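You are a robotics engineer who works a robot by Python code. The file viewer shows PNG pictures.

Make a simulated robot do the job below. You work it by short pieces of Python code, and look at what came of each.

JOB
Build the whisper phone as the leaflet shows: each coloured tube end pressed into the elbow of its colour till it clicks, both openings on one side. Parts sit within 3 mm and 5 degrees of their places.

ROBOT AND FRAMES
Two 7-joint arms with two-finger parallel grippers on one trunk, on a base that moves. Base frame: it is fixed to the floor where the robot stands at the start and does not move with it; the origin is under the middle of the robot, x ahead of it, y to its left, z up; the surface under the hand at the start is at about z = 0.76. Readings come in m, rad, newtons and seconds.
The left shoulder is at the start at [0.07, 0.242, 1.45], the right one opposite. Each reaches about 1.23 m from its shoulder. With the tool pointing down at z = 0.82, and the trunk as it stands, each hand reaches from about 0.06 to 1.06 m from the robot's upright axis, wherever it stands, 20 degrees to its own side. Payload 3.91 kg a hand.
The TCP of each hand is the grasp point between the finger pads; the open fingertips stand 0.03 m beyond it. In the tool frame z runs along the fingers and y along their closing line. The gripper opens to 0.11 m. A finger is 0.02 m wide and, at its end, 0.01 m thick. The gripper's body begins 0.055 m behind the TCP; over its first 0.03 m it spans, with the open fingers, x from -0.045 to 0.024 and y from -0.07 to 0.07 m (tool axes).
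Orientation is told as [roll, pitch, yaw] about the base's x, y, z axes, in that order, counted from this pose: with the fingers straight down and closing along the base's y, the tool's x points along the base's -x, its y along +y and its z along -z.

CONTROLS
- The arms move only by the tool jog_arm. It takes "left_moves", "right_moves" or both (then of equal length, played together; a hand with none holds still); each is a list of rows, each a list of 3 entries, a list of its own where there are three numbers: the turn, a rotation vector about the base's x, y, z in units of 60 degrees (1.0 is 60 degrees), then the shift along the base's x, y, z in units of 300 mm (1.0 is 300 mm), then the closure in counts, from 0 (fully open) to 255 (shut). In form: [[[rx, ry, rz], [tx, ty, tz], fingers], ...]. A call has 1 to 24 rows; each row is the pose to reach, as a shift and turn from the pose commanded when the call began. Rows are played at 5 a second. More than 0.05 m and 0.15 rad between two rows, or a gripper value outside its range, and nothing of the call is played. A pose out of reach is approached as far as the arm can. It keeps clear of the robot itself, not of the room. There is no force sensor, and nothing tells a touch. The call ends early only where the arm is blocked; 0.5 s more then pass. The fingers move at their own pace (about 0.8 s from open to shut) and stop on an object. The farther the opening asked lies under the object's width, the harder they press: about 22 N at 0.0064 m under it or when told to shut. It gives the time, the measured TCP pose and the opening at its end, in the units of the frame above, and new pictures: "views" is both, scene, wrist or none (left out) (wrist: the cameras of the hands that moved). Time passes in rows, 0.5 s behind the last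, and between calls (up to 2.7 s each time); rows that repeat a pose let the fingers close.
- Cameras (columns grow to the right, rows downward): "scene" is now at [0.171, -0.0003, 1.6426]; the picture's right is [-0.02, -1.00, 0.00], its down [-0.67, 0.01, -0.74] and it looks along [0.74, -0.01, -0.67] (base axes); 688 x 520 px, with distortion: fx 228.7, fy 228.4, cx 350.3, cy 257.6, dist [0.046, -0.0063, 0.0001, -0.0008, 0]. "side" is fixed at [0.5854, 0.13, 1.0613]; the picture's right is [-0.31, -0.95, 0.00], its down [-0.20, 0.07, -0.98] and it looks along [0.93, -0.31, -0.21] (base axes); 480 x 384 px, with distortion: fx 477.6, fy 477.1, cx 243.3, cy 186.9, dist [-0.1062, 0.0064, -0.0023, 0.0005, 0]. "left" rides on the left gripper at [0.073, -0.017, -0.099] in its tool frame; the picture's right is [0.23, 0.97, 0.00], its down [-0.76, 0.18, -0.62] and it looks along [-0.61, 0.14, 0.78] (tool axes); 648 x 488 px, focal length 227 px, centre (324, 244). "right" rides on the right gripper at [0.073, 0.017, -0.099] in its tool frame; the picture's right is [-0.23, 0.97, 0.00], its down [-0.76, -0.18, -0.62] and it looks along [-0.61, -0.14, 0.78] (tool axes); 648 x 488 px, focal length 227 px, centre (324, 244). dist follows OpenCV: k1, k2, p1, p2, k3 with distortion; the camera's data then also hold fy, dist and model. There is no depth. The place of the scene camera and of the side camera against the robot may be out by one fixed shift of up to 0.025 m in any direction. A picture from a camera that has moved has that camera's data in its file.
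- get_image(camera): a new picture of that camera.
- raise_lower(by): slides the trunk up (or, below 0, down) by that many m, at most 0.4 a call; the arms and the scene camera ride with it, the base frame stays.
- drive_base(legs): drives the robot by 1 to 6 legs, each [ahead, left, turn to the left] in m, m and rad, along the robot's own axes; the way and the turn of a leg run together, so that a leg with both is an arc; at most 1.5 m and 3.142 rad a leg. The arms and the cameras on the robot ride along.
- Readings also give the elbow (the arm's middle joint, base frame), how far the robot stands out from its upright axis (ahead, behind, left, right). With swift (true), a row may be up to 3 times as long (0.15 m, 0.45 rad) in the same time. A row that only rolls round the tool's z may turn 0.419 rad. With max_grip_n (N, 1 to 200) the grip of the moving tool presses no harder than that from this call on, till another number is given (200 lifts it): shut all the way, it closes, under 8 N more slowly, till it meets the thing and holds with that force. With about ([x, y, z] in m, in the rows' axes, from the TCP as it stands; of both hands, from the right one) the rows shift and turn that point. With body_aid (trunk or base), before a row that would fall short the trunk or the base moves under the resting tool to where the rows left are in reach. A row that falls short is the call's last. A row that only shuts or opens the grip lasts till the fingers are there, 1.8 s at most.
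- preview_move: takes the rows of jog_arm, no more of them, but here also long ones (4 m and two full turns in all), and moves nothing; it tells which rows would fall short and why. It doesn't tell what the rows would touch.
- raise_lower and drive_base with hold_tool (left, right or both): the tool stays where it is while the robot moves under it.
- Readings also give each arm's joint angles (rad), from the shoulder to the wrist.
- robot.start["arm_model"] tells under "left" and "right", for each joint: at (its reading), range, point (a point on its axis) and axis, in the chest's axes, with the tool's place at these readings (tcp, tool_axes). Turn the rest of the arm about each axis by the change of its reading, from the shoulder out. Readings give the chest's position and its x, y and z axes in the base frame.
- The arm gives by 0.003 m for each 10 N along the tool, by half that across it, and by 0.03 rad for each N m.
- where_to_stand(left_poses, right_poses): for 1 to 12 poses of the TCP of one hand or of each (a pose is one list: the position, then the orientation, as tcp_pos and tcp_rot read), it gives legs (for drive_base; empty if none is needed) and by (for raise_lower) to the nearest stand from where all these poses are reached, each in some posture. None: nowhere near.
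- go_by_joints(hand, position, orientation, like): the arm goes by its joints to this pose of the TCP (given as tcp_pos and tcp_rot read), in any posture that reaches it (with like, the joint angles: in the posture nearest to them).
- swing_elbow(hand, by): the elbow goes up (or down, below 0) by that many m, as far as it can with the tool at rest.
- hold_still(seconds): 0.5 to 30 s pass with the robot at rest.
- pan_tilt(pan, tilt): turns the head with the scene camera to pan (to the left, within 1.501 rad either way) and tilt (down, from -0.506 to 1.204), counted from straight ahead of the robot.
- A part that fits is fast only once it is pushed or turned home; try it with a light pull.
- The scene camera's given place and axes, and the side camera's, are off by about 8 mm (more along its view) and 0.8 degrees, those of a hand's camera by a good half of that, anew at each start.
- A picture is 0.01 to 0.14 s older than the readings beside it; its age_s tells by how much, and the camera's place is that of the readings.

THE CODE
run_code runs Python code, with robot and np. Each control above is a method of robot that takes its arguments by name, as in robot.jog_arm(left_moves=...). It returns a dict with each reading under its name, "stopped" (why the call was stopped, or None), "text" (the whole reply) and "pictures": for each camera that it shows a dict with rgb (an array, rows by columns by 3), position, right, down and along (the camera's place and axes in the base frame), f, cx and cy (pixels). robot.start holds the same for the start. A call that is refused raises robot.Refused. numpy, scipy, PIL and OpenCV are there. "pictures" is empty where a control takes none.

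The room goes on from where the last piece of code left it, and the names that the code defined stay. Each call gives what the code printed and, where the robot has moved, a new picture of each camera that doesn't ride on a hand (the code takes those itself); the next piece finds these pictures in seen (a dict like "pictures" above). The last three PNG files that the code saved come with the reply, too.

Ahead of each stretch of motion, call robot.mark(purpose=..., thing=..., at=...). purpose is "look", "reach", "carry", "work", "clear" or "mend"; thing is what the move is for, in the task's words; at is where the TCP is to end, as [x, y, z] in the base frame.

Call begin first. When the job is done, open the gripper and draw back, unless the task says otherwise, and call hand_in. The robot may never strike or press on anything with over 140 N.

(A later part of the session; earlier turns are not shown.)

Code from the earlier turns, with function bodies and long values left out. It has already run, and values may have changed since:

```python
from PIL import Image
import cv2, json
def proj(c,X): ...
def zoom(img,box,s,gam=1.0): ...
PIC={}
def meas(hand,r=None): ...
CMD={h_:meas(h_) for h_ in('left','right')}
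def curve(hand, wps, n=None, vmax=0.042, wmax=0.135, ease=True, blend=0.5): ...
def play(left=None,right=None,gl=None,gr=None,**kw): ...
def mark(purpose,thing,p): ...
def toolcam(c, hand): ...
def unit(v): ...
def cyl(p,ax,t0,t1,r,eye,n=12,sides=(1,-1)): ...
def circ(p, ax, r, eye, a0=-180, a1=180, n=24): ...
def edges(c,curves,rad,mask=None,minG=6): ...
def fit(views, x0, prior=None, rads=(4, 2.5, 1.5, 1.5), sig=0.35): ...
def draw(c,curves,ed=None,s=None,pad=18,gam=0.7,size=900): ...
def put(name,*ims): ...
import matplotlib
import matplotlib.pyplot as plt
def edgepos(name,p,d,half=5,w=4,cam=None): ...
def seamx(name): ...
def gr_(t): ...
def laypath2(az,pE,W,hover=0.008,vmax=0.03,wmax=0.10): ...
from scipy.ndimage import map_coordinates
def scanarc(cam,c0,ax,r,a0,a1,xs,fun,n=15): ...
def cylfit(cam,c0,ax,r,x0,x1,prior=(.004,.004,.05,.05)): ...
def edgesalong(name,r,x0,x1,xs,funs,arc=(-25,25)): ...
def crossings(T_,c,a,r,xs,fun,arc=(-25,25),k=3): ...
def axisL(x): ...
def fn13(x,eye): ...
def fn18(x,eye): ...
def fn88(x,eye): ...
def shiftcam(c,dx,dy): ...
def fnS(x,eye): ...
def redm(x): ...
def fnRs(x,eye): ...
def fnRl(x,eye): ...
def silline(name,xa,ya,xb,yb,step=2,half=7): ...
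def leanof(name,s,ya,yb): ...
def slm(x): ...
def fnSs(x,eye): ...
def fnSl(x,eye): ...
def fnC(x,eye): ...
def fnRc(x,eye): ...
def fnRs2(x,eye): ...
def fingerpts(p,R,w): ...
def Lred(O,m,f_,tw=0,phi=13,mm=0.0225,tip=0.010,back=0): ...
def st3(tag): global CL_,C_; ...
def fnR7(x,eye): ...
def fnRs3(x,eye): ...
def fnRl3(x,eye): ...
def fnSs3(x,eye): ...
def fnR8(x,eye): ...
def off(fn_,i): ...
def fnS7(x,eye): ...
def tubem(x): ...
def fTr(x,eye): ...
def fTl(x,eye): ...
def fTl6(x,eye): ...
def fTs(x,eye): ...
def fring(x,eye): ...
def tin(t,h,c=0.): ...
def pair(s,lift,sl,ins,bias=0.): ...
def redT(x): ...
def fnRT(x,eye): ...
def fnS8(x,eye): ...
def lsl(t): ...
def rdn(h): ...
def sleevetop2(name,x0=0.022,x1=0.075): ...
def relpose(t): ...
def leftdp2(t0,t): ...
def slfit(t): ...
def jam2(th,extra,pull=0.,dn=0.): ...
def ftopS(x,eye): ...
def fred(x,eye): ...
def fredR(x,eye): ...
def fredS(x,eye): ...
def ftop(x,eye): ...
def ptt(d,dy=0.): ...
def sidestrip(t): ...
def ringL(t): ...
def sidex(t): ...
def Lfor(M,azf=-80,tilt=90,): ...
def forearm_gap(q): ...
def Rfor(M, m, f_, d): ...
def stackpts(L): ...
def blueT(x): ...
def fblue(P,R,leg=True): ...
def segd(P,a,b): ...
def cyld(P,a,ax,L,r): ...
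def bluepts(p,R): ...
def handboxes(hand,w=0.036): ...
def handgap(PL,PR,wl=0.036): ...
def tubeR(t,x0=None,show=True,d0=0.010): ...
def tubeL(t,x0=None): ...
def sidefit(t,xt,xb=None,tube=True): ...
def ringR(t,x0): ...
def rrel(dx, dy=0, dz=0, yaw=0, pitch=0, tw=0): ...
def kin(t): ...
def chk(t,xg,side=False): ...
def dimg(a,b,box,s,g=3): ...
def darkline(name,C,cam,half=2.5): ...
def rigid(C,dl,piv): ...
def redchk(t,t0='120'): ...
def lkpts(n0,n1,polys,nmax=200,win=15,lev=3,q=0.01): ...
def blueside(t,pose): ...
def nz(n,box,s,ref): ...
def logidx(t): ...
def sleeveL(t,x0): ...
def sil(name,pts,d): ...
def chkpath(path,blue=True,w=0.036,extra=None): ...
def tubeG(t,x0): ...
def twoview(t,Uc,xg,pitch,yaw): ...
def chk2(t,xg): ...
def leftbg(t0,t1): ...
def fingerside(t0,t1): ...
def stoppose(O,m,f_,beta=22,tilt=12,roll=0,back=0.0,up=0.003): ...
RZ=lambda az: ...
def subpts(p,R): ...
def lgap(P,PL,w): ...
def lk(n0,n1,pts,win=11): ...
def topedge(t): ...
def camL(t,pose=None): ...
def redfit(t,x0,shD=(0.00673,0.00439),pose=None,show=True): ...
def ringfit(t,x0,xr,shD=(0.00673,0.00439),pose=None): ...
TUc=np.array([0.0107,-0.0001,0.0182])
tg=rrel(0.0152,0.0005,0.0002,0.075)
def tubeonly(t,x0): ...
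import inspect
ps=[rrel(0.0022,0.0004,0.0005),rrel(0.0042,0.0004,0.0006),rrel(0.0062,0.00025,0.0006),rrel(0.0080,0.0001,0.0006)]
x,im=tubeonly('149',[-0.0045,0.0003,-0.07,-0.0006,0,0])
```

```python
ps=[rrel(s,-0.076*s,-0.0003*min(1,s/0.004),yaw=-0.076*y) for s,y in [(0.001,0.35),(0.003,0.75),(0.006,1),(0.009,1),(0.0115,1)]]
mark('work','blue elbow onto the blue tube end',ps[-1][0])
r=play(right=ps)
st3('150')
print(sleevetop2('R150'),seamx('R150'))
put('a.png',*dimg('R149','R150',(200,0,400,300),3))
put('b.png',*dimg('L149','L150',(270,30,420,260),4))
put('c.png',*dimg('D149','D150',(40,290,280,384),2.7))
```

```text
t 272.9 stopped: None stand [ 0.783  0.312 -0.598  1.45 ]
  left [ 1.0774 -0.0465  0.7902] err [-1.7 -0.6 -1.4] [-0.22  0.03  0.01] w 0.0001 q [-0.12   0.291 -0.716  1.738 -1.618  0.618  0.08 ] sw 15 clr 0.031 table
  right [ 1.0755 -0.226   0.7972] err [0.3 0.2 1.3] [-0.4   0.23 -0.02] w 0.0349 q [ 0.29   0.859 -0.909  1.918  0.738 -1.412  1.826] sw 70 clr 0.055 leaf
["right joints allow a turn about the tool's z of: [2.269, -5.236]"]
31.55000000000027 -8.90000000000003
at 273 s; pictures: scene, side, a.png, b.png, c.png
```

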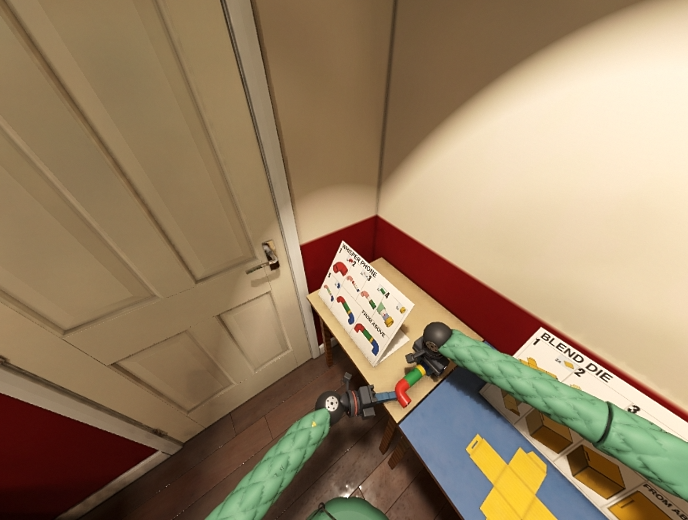

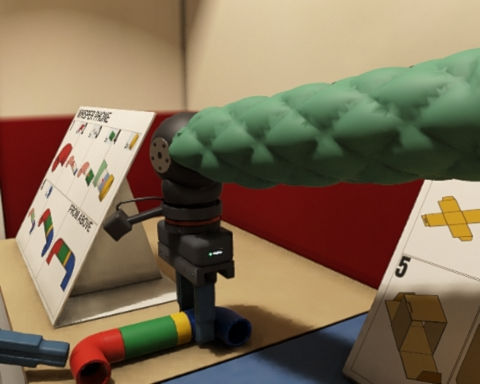

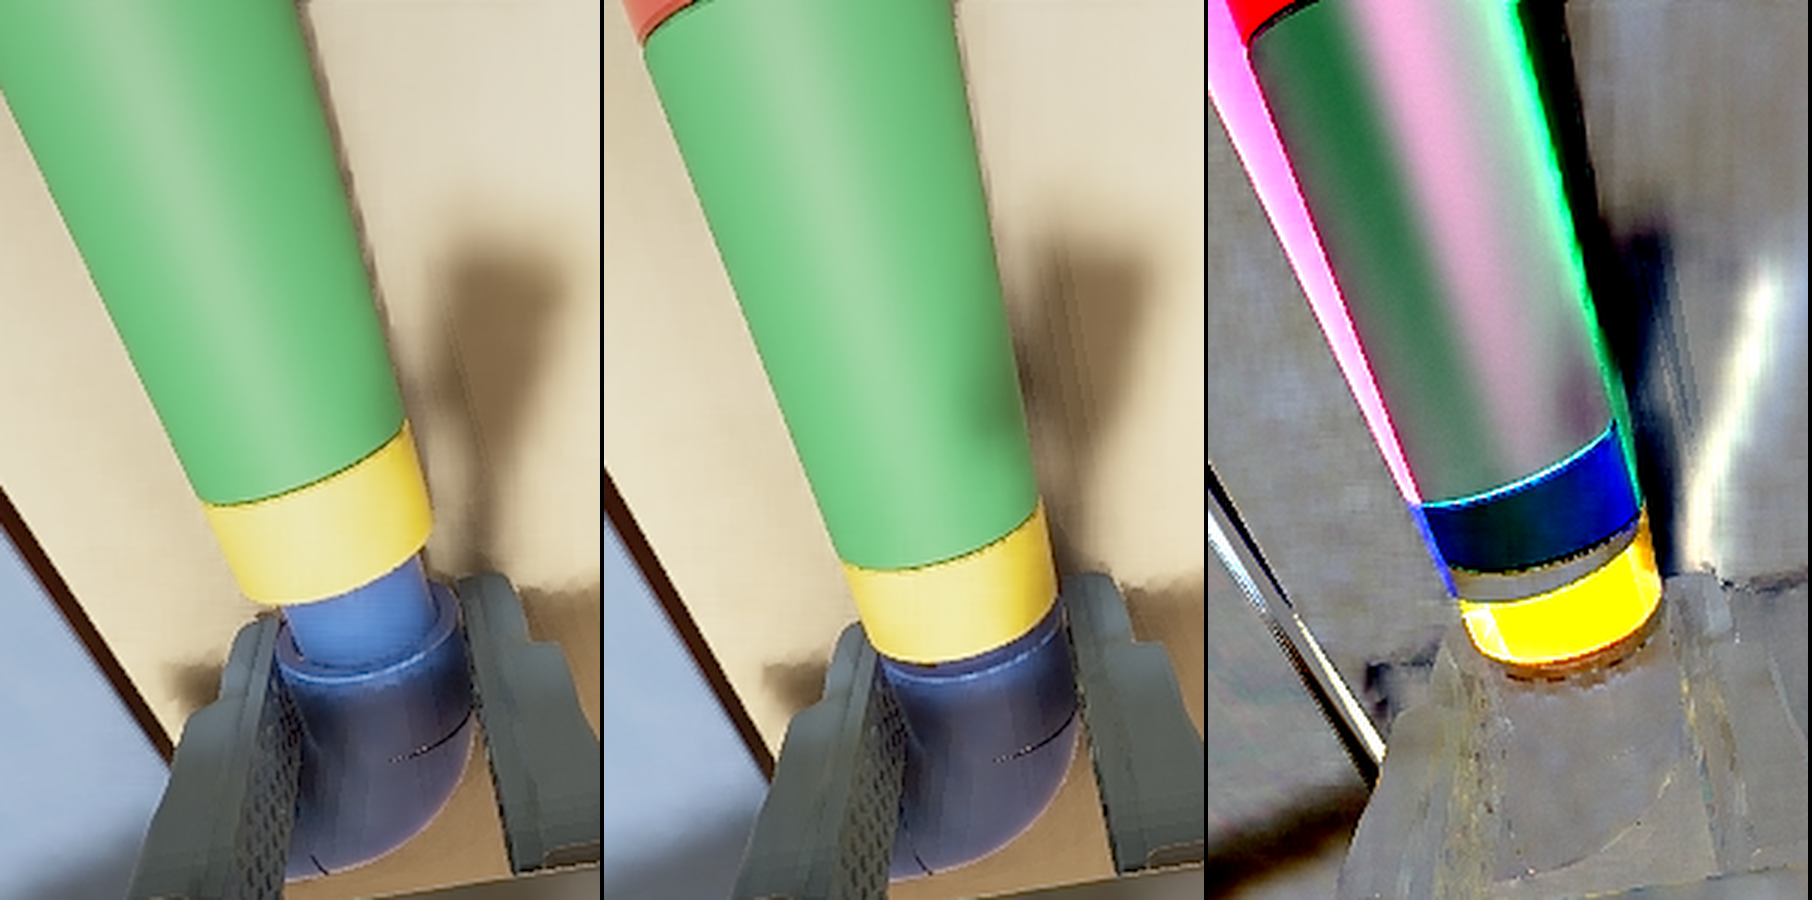

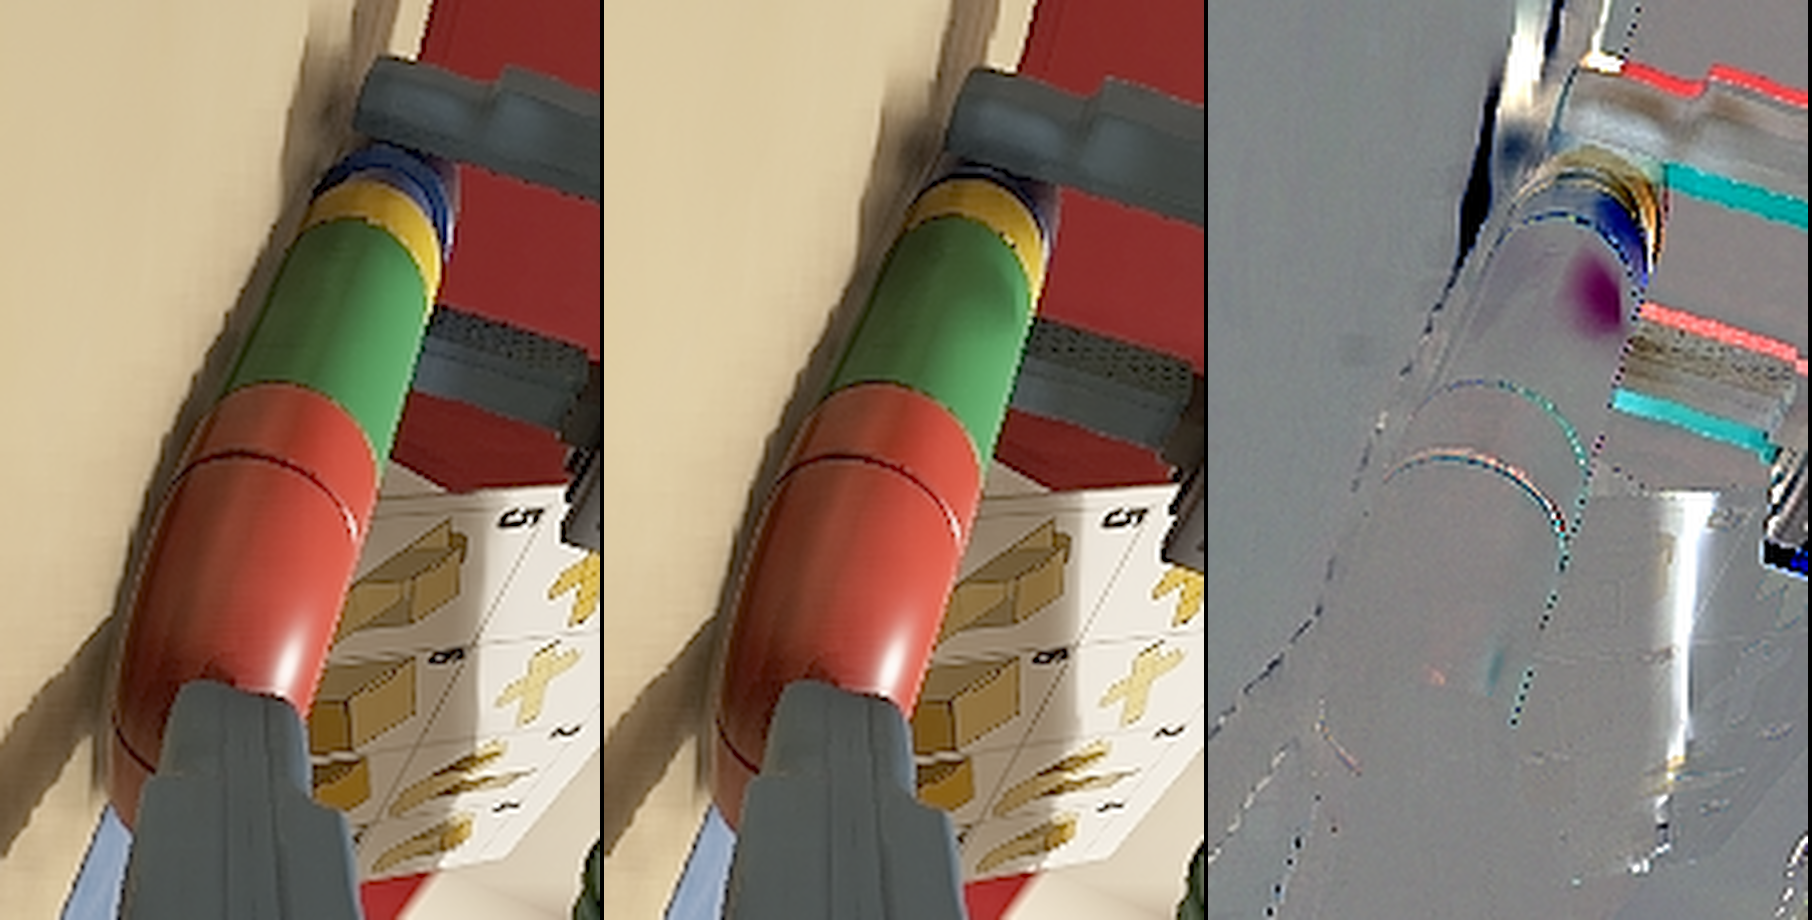

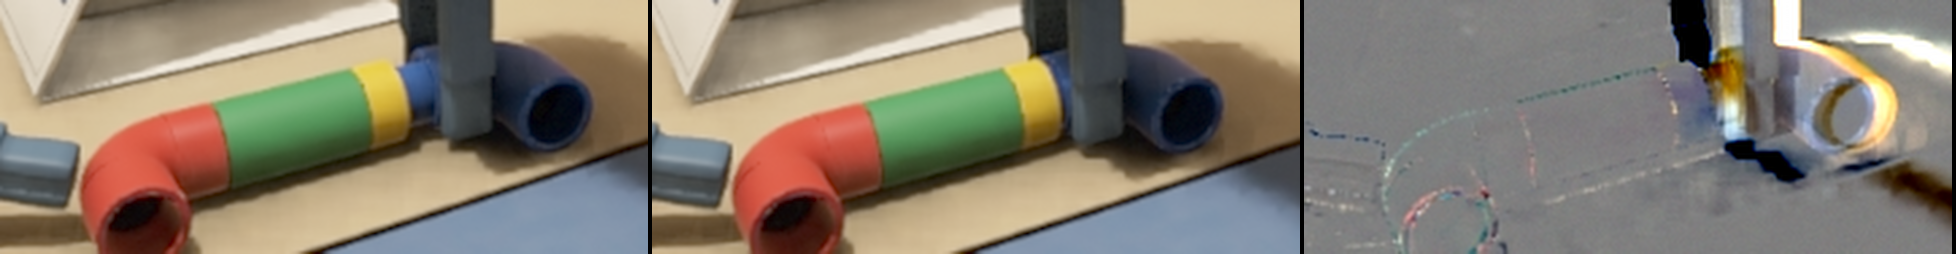

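```python
put('a.png',zoom(PIC['R150']['f32'],(150,0,450,320),4,0.7))
```

```text
at 273 s; pictures: a.png
```

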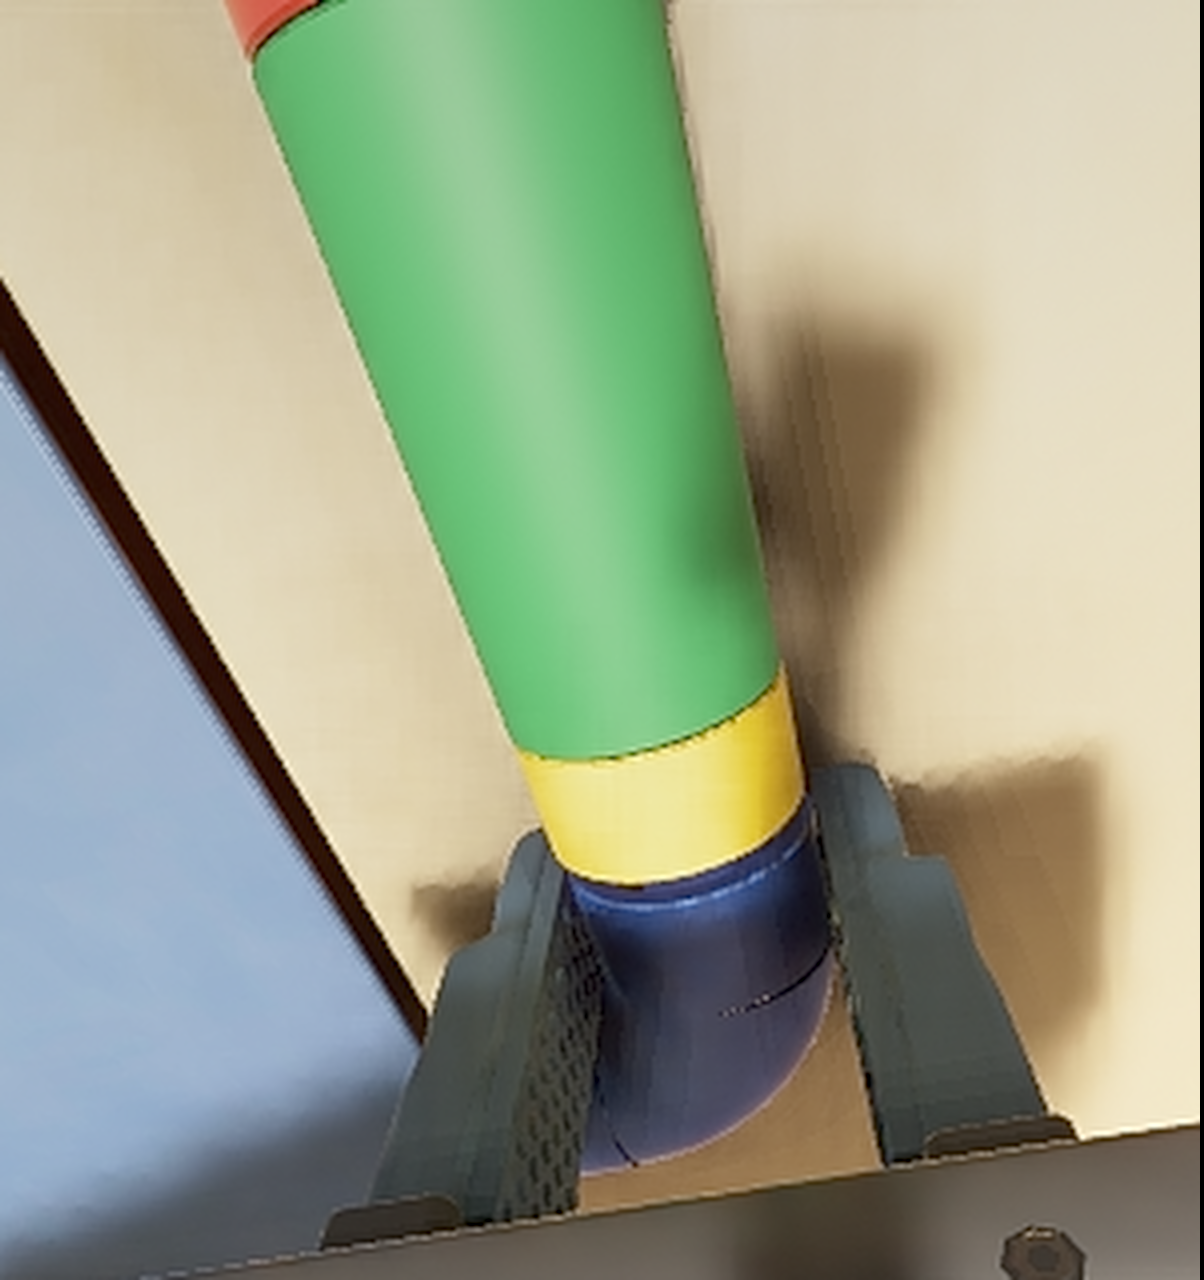

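```python
def sleeveR(t,x0):
    T_=toolcam(PIC['R'+t],'right')
    def fn(x,eye):
        a=unit(np.array([1,x[3],x[4]]));Rg=TUc+x[:3]
        return cyl(Rg,a,0.003,0.015,0.018,eye,8)+cyl(Rg,a,0.020,0.072,0.018,eye,26)+circ(Rg+0.017*a,a,0.018,eye,-60,60,14)+circ(Rg+0.079*a,a,0.018,eye,-70,-35,6)+circ(Rg+0.079*a,a,0.018,eye,35,70,6)
    x,ED=fit([(T_,fn,None)],x0,prior=[.003,.002,.0005,.03,.005],rads=(3,2,1.5,1.2))
    return x,draw(T_,fn(x,T_['position']),ED[0],s=4,pad=8,gam=0.6)
xs_,im=sleeveR('150',[0.0035,0,0.0003,0,0]);put('a.png',im)
# edges in L and D pictures
for t in ['148','149','150']:
    L='L'+t;D='D'+t
    print(t,'L redseam',round(edgepos(L,(330,144.5),(0.15,-1),3,4),2),'L red/green',round(edgepos(L,(340,126),(0.1,-1),3,3),2),'L green/yellow',round(edgepos(L,(360,84),(0.1,-1),3,3),2),
     '| D redback',round(edgepos(D,(70.5,358),(1,0),3,3),2),'D red/green',round(edgepos(D,(123.5,342),(1,-0.15),3,4),2),'D green/yellow',round(edgepos(D,(176,328),(1,-0.2),3,3),2))
```

```text
fit n 93 rms px 0.2 x(mm) [ 4.04 -0.55 -0.69 -3.58 -5.03] sd [0.03 0.05 0.16 1.1  3.43]
148 L redseam 0.91 L red/green 0.46 L green/yellow 0.13 | D redback -0.89 D red/green -0.47 D green/yellow 0.3
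149 L redseam 0.42 L red/green 0.39 L green/yellow 0.38 | D redback -0.97 D red/green -0.87 D green/yellow 0.28
150 L redseam -0.0 L red/green 0.26 L green/yellow 0.8 | D redback -0.91 D red/green -0.75 D green/yellow 0.06
at 273 s; pictures: a.png
```

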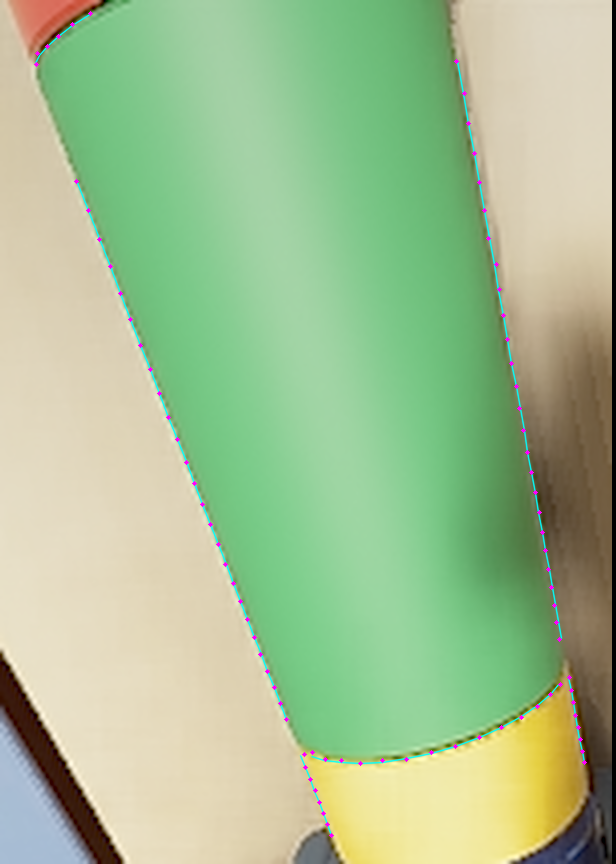

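```python
P150=CMD['right']
def rep(t):
    L='L'+t;D='D'+t
    print(t,'s-s',round(sleevetop2('R'+t)-seamx('R'+t),2),'seam',round(seamx('R'+t),2))
ps=[rrel(s,-0.0003*min(1,s/0.002),-0.0002*min(1,s/0.002)) for s in (0.0015,0.003,0.0045,0.0055)]
mark('work','blue elbow pressed onto the tube',ps[-1][0])
r=play(right=ps)
st3('151');rep('151')
put('a.png',*dimg('R150','R151',(200,0,400,300),3))
put('b.png',*dimg('L150','L151',(270,30,420,260),4))
put('c.png',*dimg('D150','D151',(40,290,280,384),2.7))
```

```text
t 274.0 stopped: None stand [ 0.783  0.312 -0.598  1.45 ]
  left [ 1.078  -0.0468  0.7899] err [-1.1 -0.8 -1.7] [-0.22  0.03  0.01] w 0.0001 q [-0.12   0.293 -0.716  1.74  -1.618  0.62   0.08 ] sw 16 clr 0.031 table
  right [ 1.0743 -0.2206  0.7959] err [-0.6  0.1 -0.2] [-0.4   0.11 -0.02] w 0.0349 q [ 0.284  0.857 -0.911  1.927  0.731 -1.415  1.833] sw 69 clr 0.056 leaf
["right joints allow a turn about the tool's z of: [2.094, -5.236]"]
151 s-s 36.95 seam -8.9
at 274 s; pictures: scene, side, a.png, b.png, c.png
```

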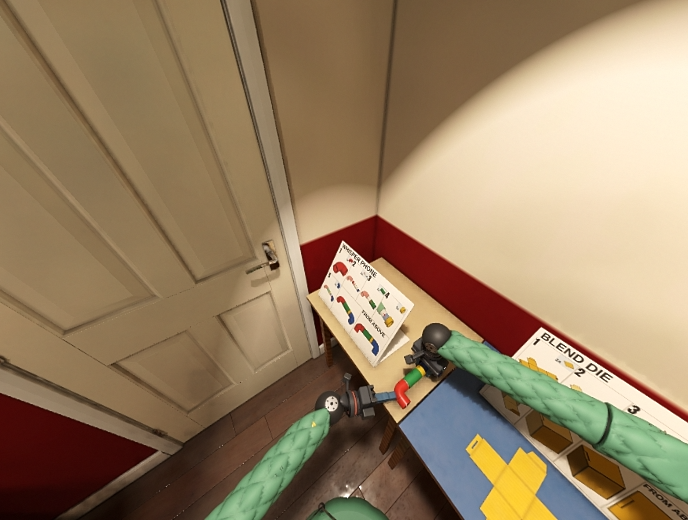

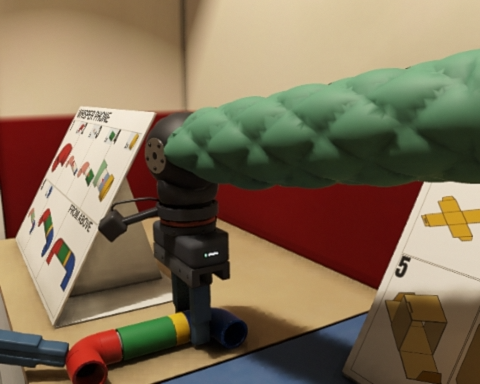

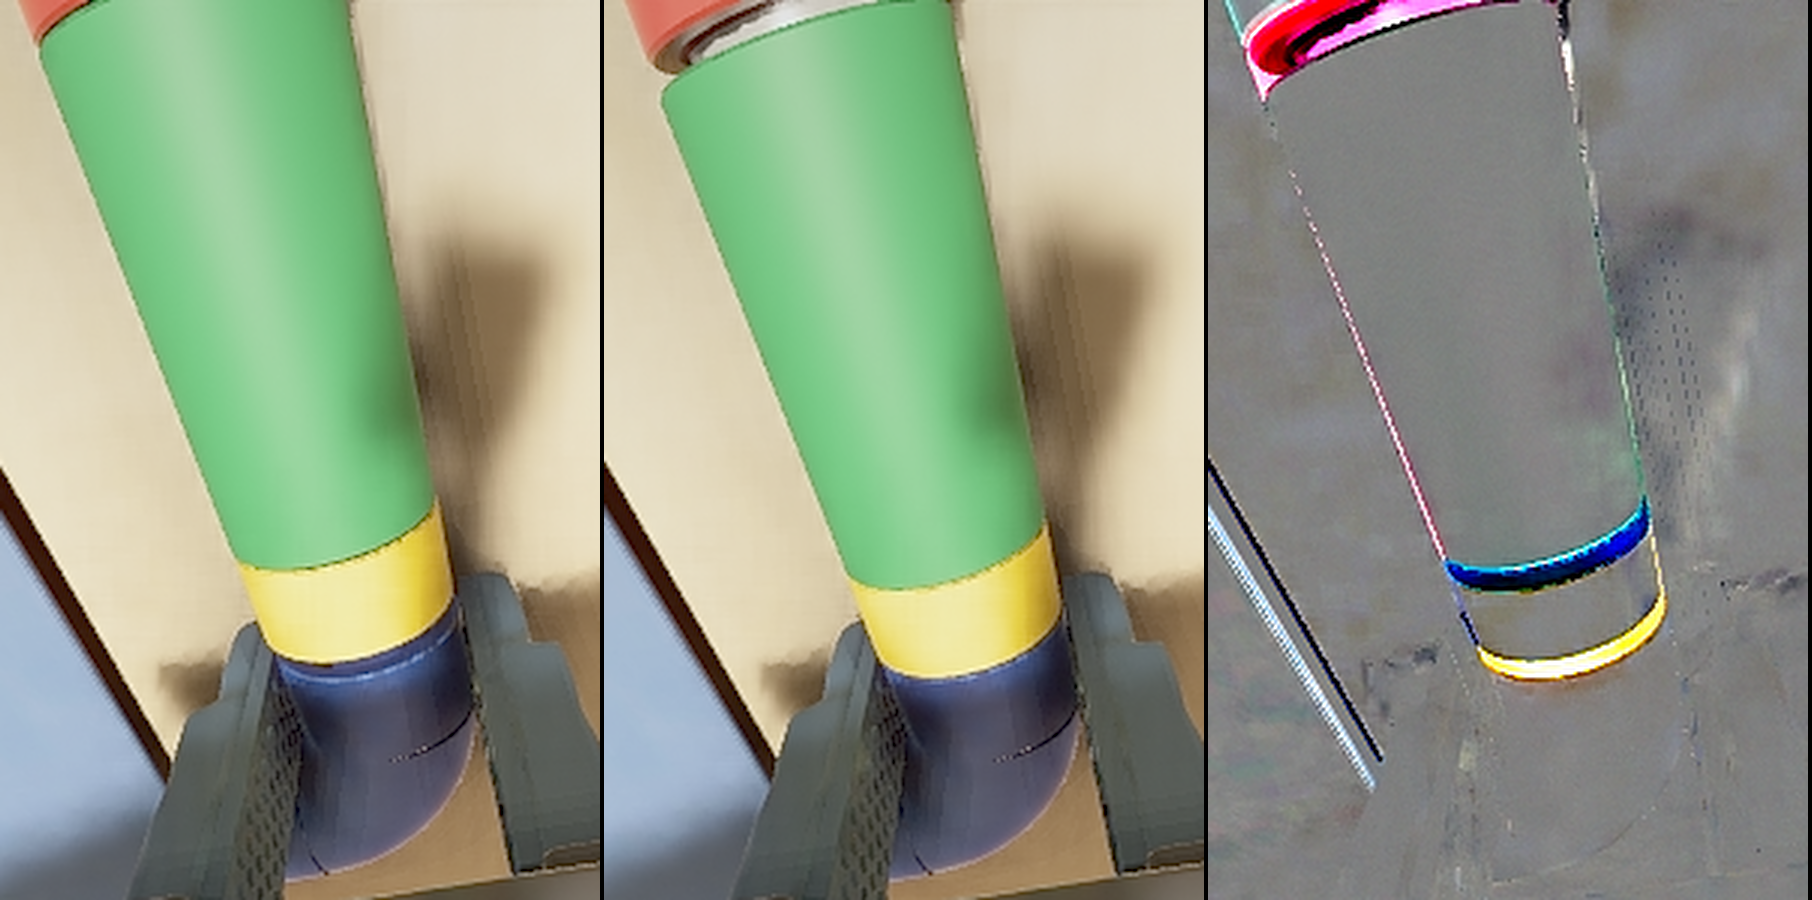

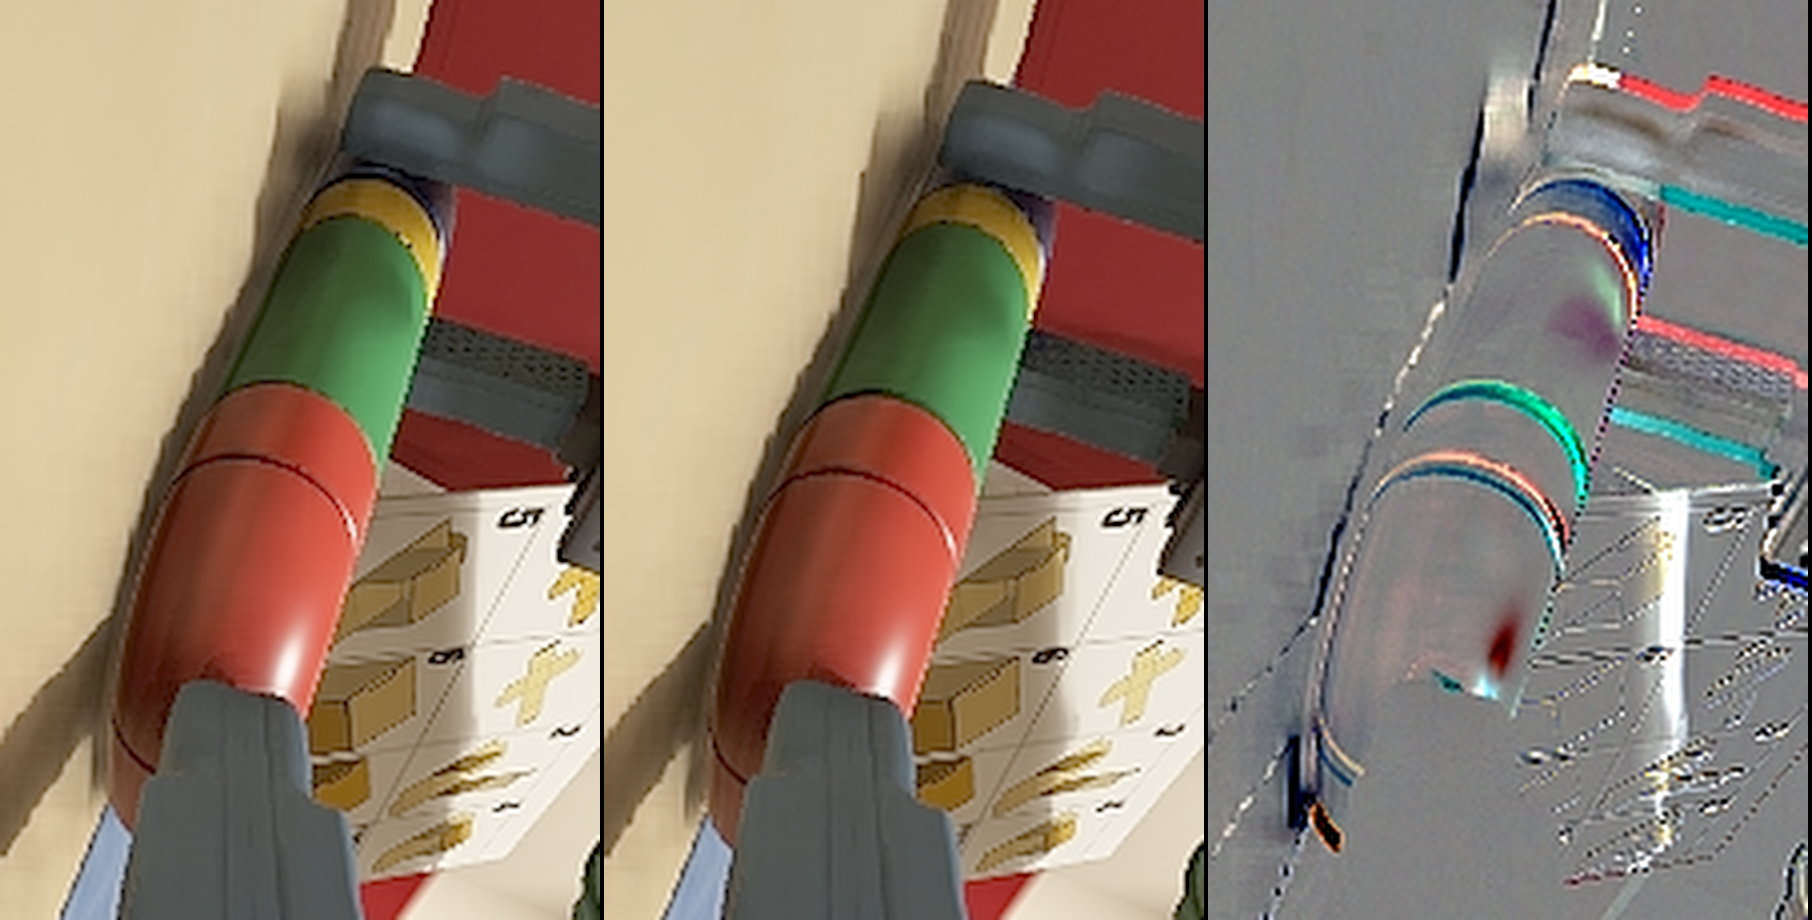

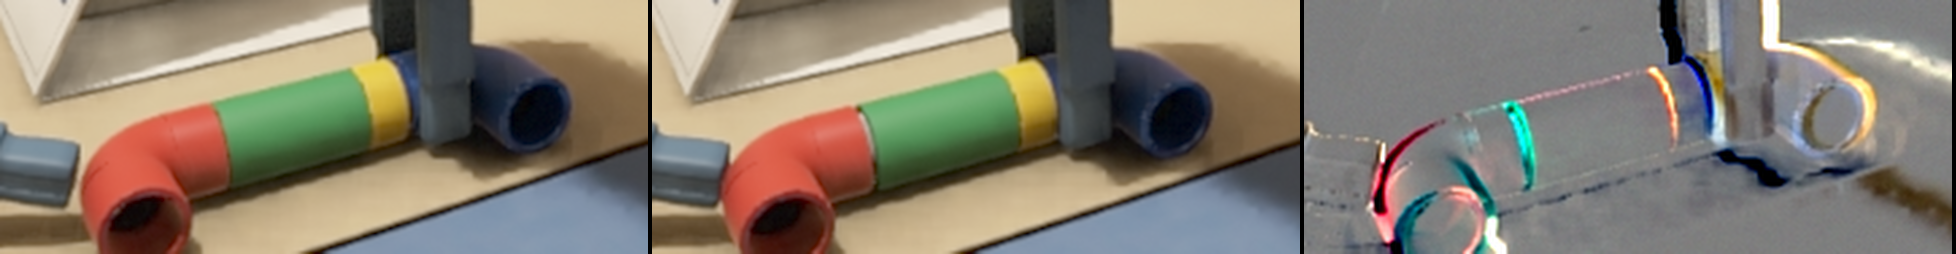

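```python
def redmouth(t,x0=(0.082,-0.0005,0.0),show=True):
    T_=toolcam(PIC['R'+t],'right')
    a=np.array([1.,0,0])
    def fn(x,eye):
        c=TUc+x[:3]
        return circ(c,a,0.018,eye,-88,-50,10)
    return T_
put('a.png',zoom(PIC['R150']['f32'],(195,0,335,50),12,0.7))
put('b.png',zoom(PIC['R151']['f32'],(195,0,335,50),12,0.7))
put('c.png',zoom(PIC['D151']['f32'],(55,305,205,384),12,0.7))
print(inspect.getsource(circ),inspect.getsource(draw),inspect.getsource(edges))
```

```text
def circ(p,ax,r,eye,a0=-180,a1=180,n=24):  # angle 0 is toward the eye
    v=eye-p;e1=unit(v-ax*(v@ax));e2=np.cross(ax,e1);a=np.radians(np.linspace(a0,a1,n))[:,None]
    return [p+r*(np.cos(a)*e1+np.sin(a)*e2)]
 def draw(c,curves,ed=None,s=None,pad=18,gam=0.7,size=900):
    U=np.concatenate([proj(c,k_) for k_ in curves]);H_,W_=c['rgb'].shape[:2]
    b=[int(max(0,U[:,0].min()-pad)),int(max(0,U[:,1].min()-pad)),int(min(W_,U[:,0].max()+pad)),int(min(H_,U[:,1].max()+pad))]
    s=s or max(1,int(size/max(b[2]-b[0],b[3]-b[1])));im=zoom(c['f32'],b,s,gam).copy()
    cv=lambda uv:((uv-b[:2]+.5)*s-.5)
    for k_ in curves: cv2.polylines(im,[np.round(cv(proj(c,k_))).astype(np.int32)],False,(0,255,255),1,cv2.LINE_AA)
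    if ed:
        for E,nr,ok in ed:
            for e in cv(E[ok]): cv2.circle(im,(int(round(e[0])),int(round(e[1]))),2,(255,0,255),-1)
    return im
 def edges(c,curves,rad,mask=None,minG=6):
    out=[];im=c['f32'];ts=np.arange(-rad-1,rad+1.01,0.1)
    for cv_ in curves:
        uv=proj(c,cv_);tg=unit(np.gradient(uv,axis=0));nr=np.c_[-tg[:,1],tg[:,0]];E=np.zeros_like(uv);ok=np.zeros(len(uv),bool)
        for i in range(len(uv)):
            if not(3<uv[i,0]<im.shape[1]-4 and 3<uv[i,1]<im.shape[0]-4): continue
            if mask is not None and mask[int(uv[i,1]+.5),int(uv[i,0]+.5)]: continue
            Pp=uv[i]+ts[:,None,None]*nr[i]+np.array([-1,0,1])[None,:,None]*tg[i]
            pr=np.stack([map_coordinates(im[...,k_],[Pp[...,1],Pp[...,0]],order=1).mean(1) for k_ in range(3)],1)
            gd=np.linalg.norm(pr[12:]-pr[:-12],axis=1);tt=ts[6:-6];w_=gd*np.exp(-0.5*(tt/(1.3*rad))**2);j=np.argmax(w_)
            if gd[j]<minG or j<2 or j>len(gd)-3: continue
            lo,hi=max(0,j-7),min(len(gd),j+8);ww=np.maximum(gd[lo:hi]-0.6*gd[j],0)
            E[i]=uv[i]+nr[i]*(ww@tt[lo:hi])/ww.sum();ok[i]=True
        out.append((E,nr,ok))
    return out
at 274 s; pictures: a.png, b.png, c.png
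```

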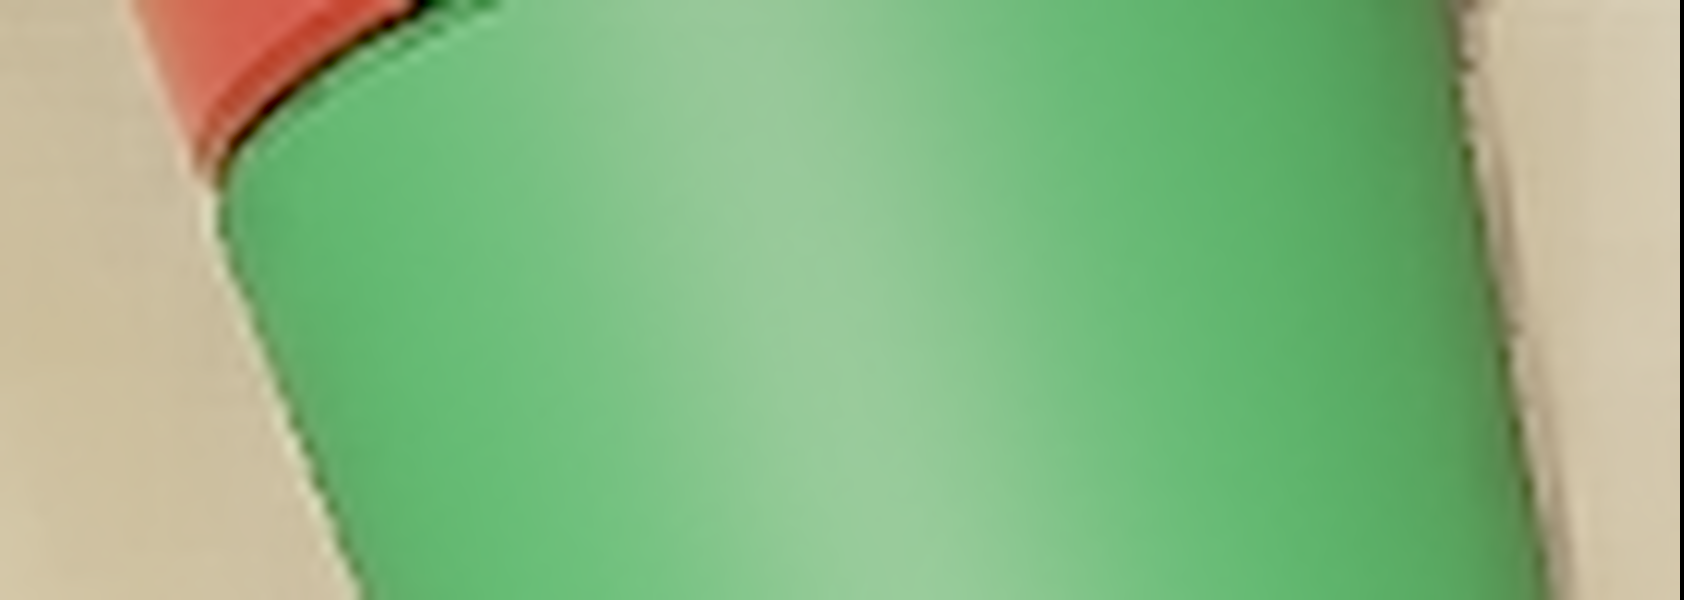

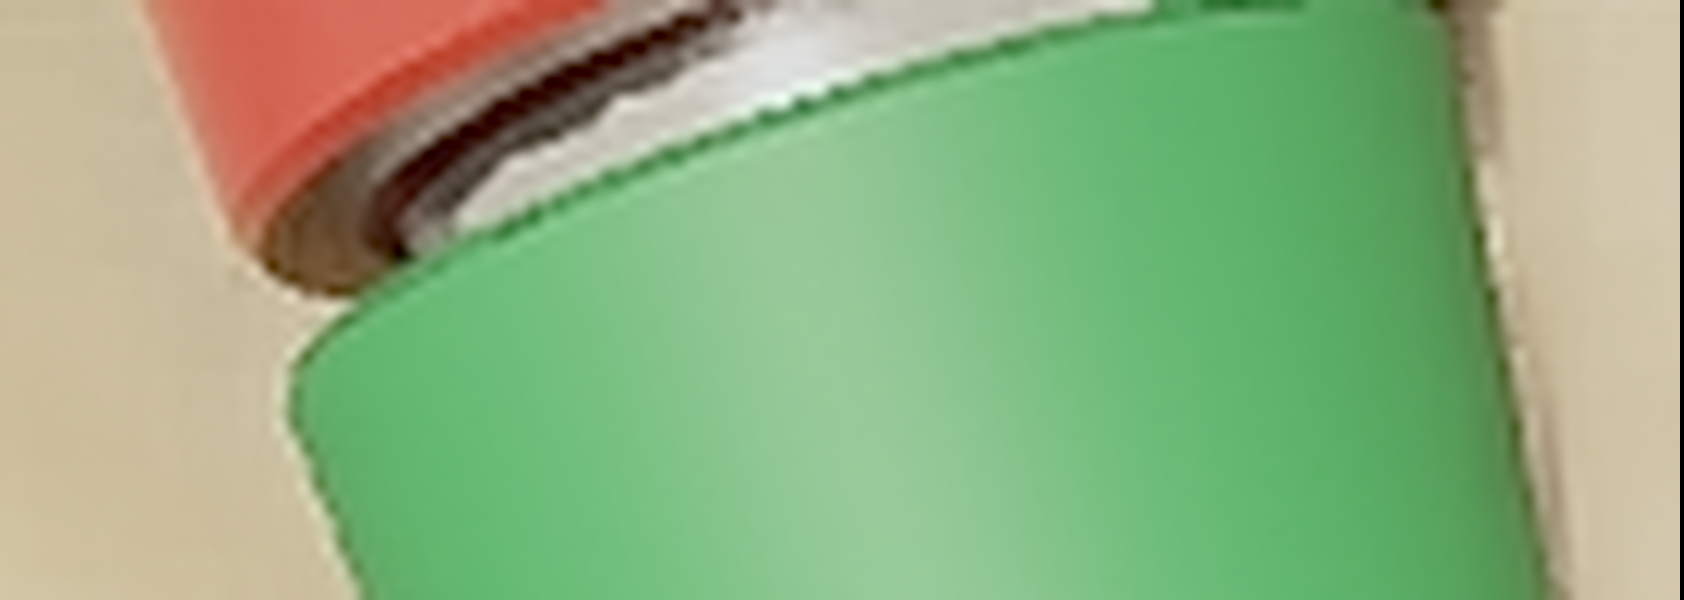

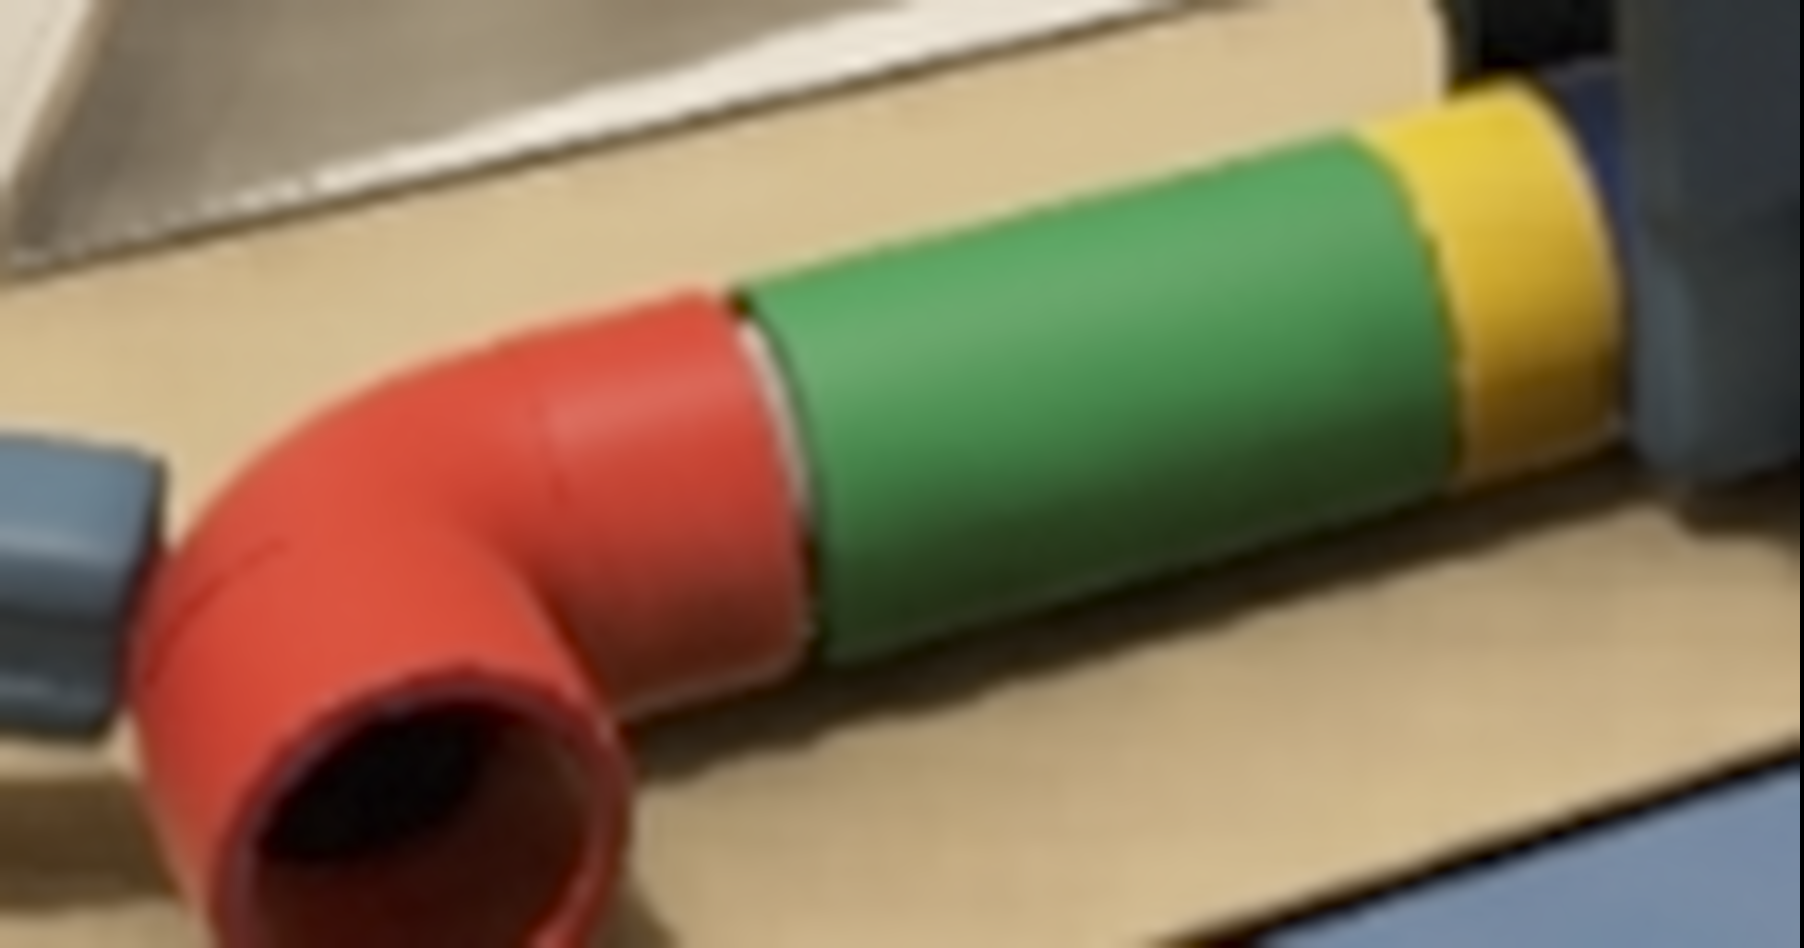

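```python
import matplotlib
matplotlib.use('Agg')
import matplotlib.pyplot as plt
def endprof(t,a0=-72,a1=-52,yo=-0.0005,zo=0.0):
    T_=toolcam(PIC['R'+t],'right');arc=circ(np.array([0.09,TUc[1]+yo,TUc[2]+zo]),np.array([1.,0,0]),0.018,T_['position'],a0,a1,11)[0];arc[:,0]=0
    xs=np.arange(0.072,0.087,0.00005)
    v=np.array([[map_coordinates(T_['f32'][...,k],proj(T_,arc+[x+TUc[0],0,0])[:,::-1].T,order=1,mode='nearest').mean() for k in range(3)] for x in xs])
    return xs*1e3,v,proj(T_,arc+[0.083+TUc[0],0,0])
try:
    fig,ax=plt.subplots(2,1,figsize=(12,8))
    for t,a in zip(['150','151'],ax):
        xs,v,uv=endprof(t);print(uv[[0,-1]])
        for k,c in enumerate('rgb'): a.plot(xs,v[:,k],c)
        a.grid();a.set_title(t)
    fig.savefig('a.png')
except Exception as e: print(e)
```

```text
Traceback (most recent call last):
  File "code335", line 1, in <module>
    import matplotlib
ModuleNotFoundError: No module named 'matplotlib'
at 274 s; pictures: none, as the robot has not moved
```

```python
def unroll(t,cam='R',x0=0.072,x1=0.088,a0=-88,a1=-20,yo=-0.0005,zo=0.0,r=0.018):
    T_=toolcam(PIC['R'+t],'right');arc=circ(np.array([0.09,TUc[1]+yo,TUc[2]+zo]),np.array([1.,0,0]),r,T_['position'],a0,a1,140)[0];arc[:,0]=0
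    xs=np.arange(x0,x1,0.00002)
    P=arc[:,None,:]+(xs[None,:,None]+TUc[0])*np.array([1.,0,0]);uv=proj(T_,P.reshape(-1,3))
    im=np.stack([map_coordinates(T_['f32'][...,k],uv[:,::-1].T,order=3,cval=0).reshape(P.shape[:2]) for k in range(3)],-1)
    im=(255*np.clip(im/255,0,1)**0.7).astype(np.uint8);im=cv2.resize(im,None,fx=2,fy=2).copy()
    for m in range(int(x0*1e3),int(x1*1e3)+1):
        c=int((m*1e-3-x0)/0.00002*2);cv2.line(im,(c,0),(c,14),(255,255,0),1);cv2.putText(im,str(m),(c+2,28),0,0.5,(255,255,255),1)
    return im
Image.fromarray(np.vstack([unroll('150'),unroll('151')])).save('a.png')
```

```text
at 274 s; pictures: a.png
```

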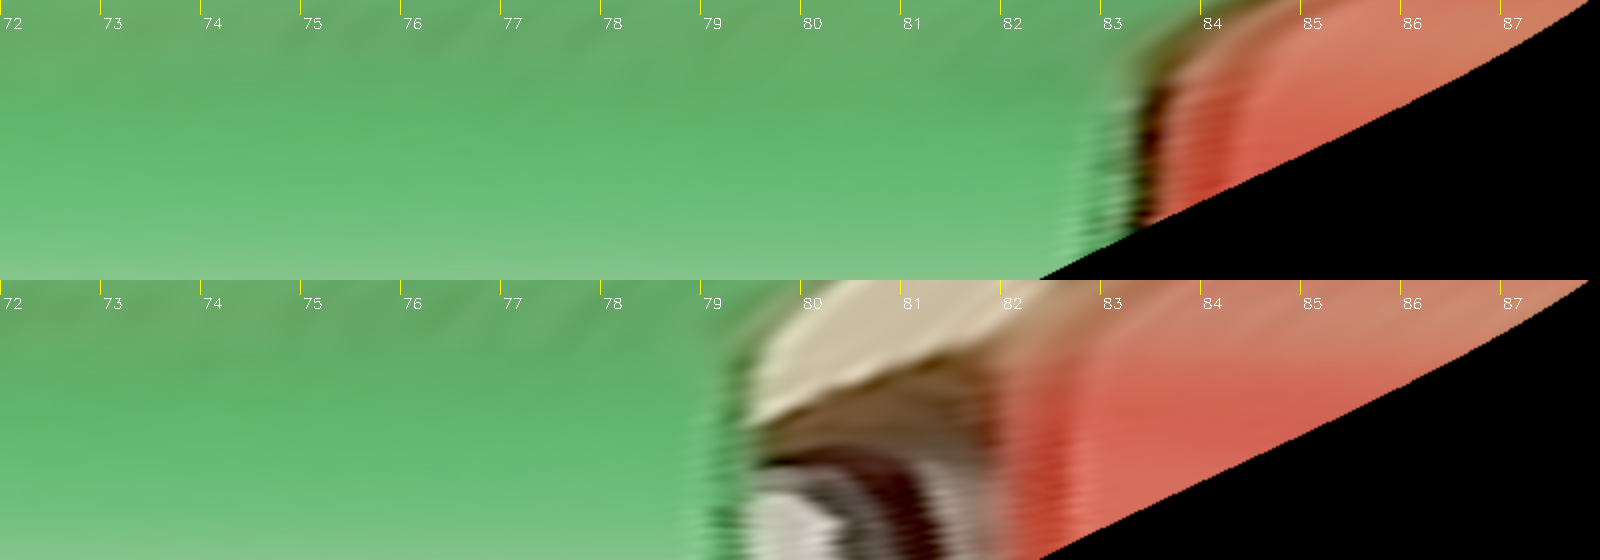

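```python
ps=[rrel(s) for s in (0.001,0.002,0.003)]
mark('work','blue elbow pressed onto the tube',ps[-1][0])
r=play(right=ps)
st3('152');rep('152')
Image.fromarray(np.vstack([unroll('151'),unroll('152')])).save('a.png')
put('b.png',*dimg('L151','L152',(270,30,420,260),4))
put('c.png',*dimg('D151','D152',(40,290,280,384),2.7))
```

```text
t 274.7 stopped: None stand [ 0.783  0.312 -0.598  1.45 ]
  left [ 1.078  -0.0465  0.7898] err [-1.1 -0.5 -1.8] [-0.21  0.03 -0.1 ] w 0.0001 q [-0.12   0.293 -0.716  1.74  -1.618  0.62   0.082] sw 16 clr 0.031 table
  right [ 1.0746 -0.2202  0.7963] err [-0.3 -2.6  0.2] [-0.52  0.11  0.09] w 0.0349 q [ 0.284  0.853 -0.913  1.927  0.726 -1.419  1.836] sw 69 clr 0.055 leaf
["right joints allow a turn about the tool's z of: [2.094, -5.236]"]
152 s-s 36.85 seam -8.9
at 275 s; pictures: scene, side, a.png, b.png, c.png
```

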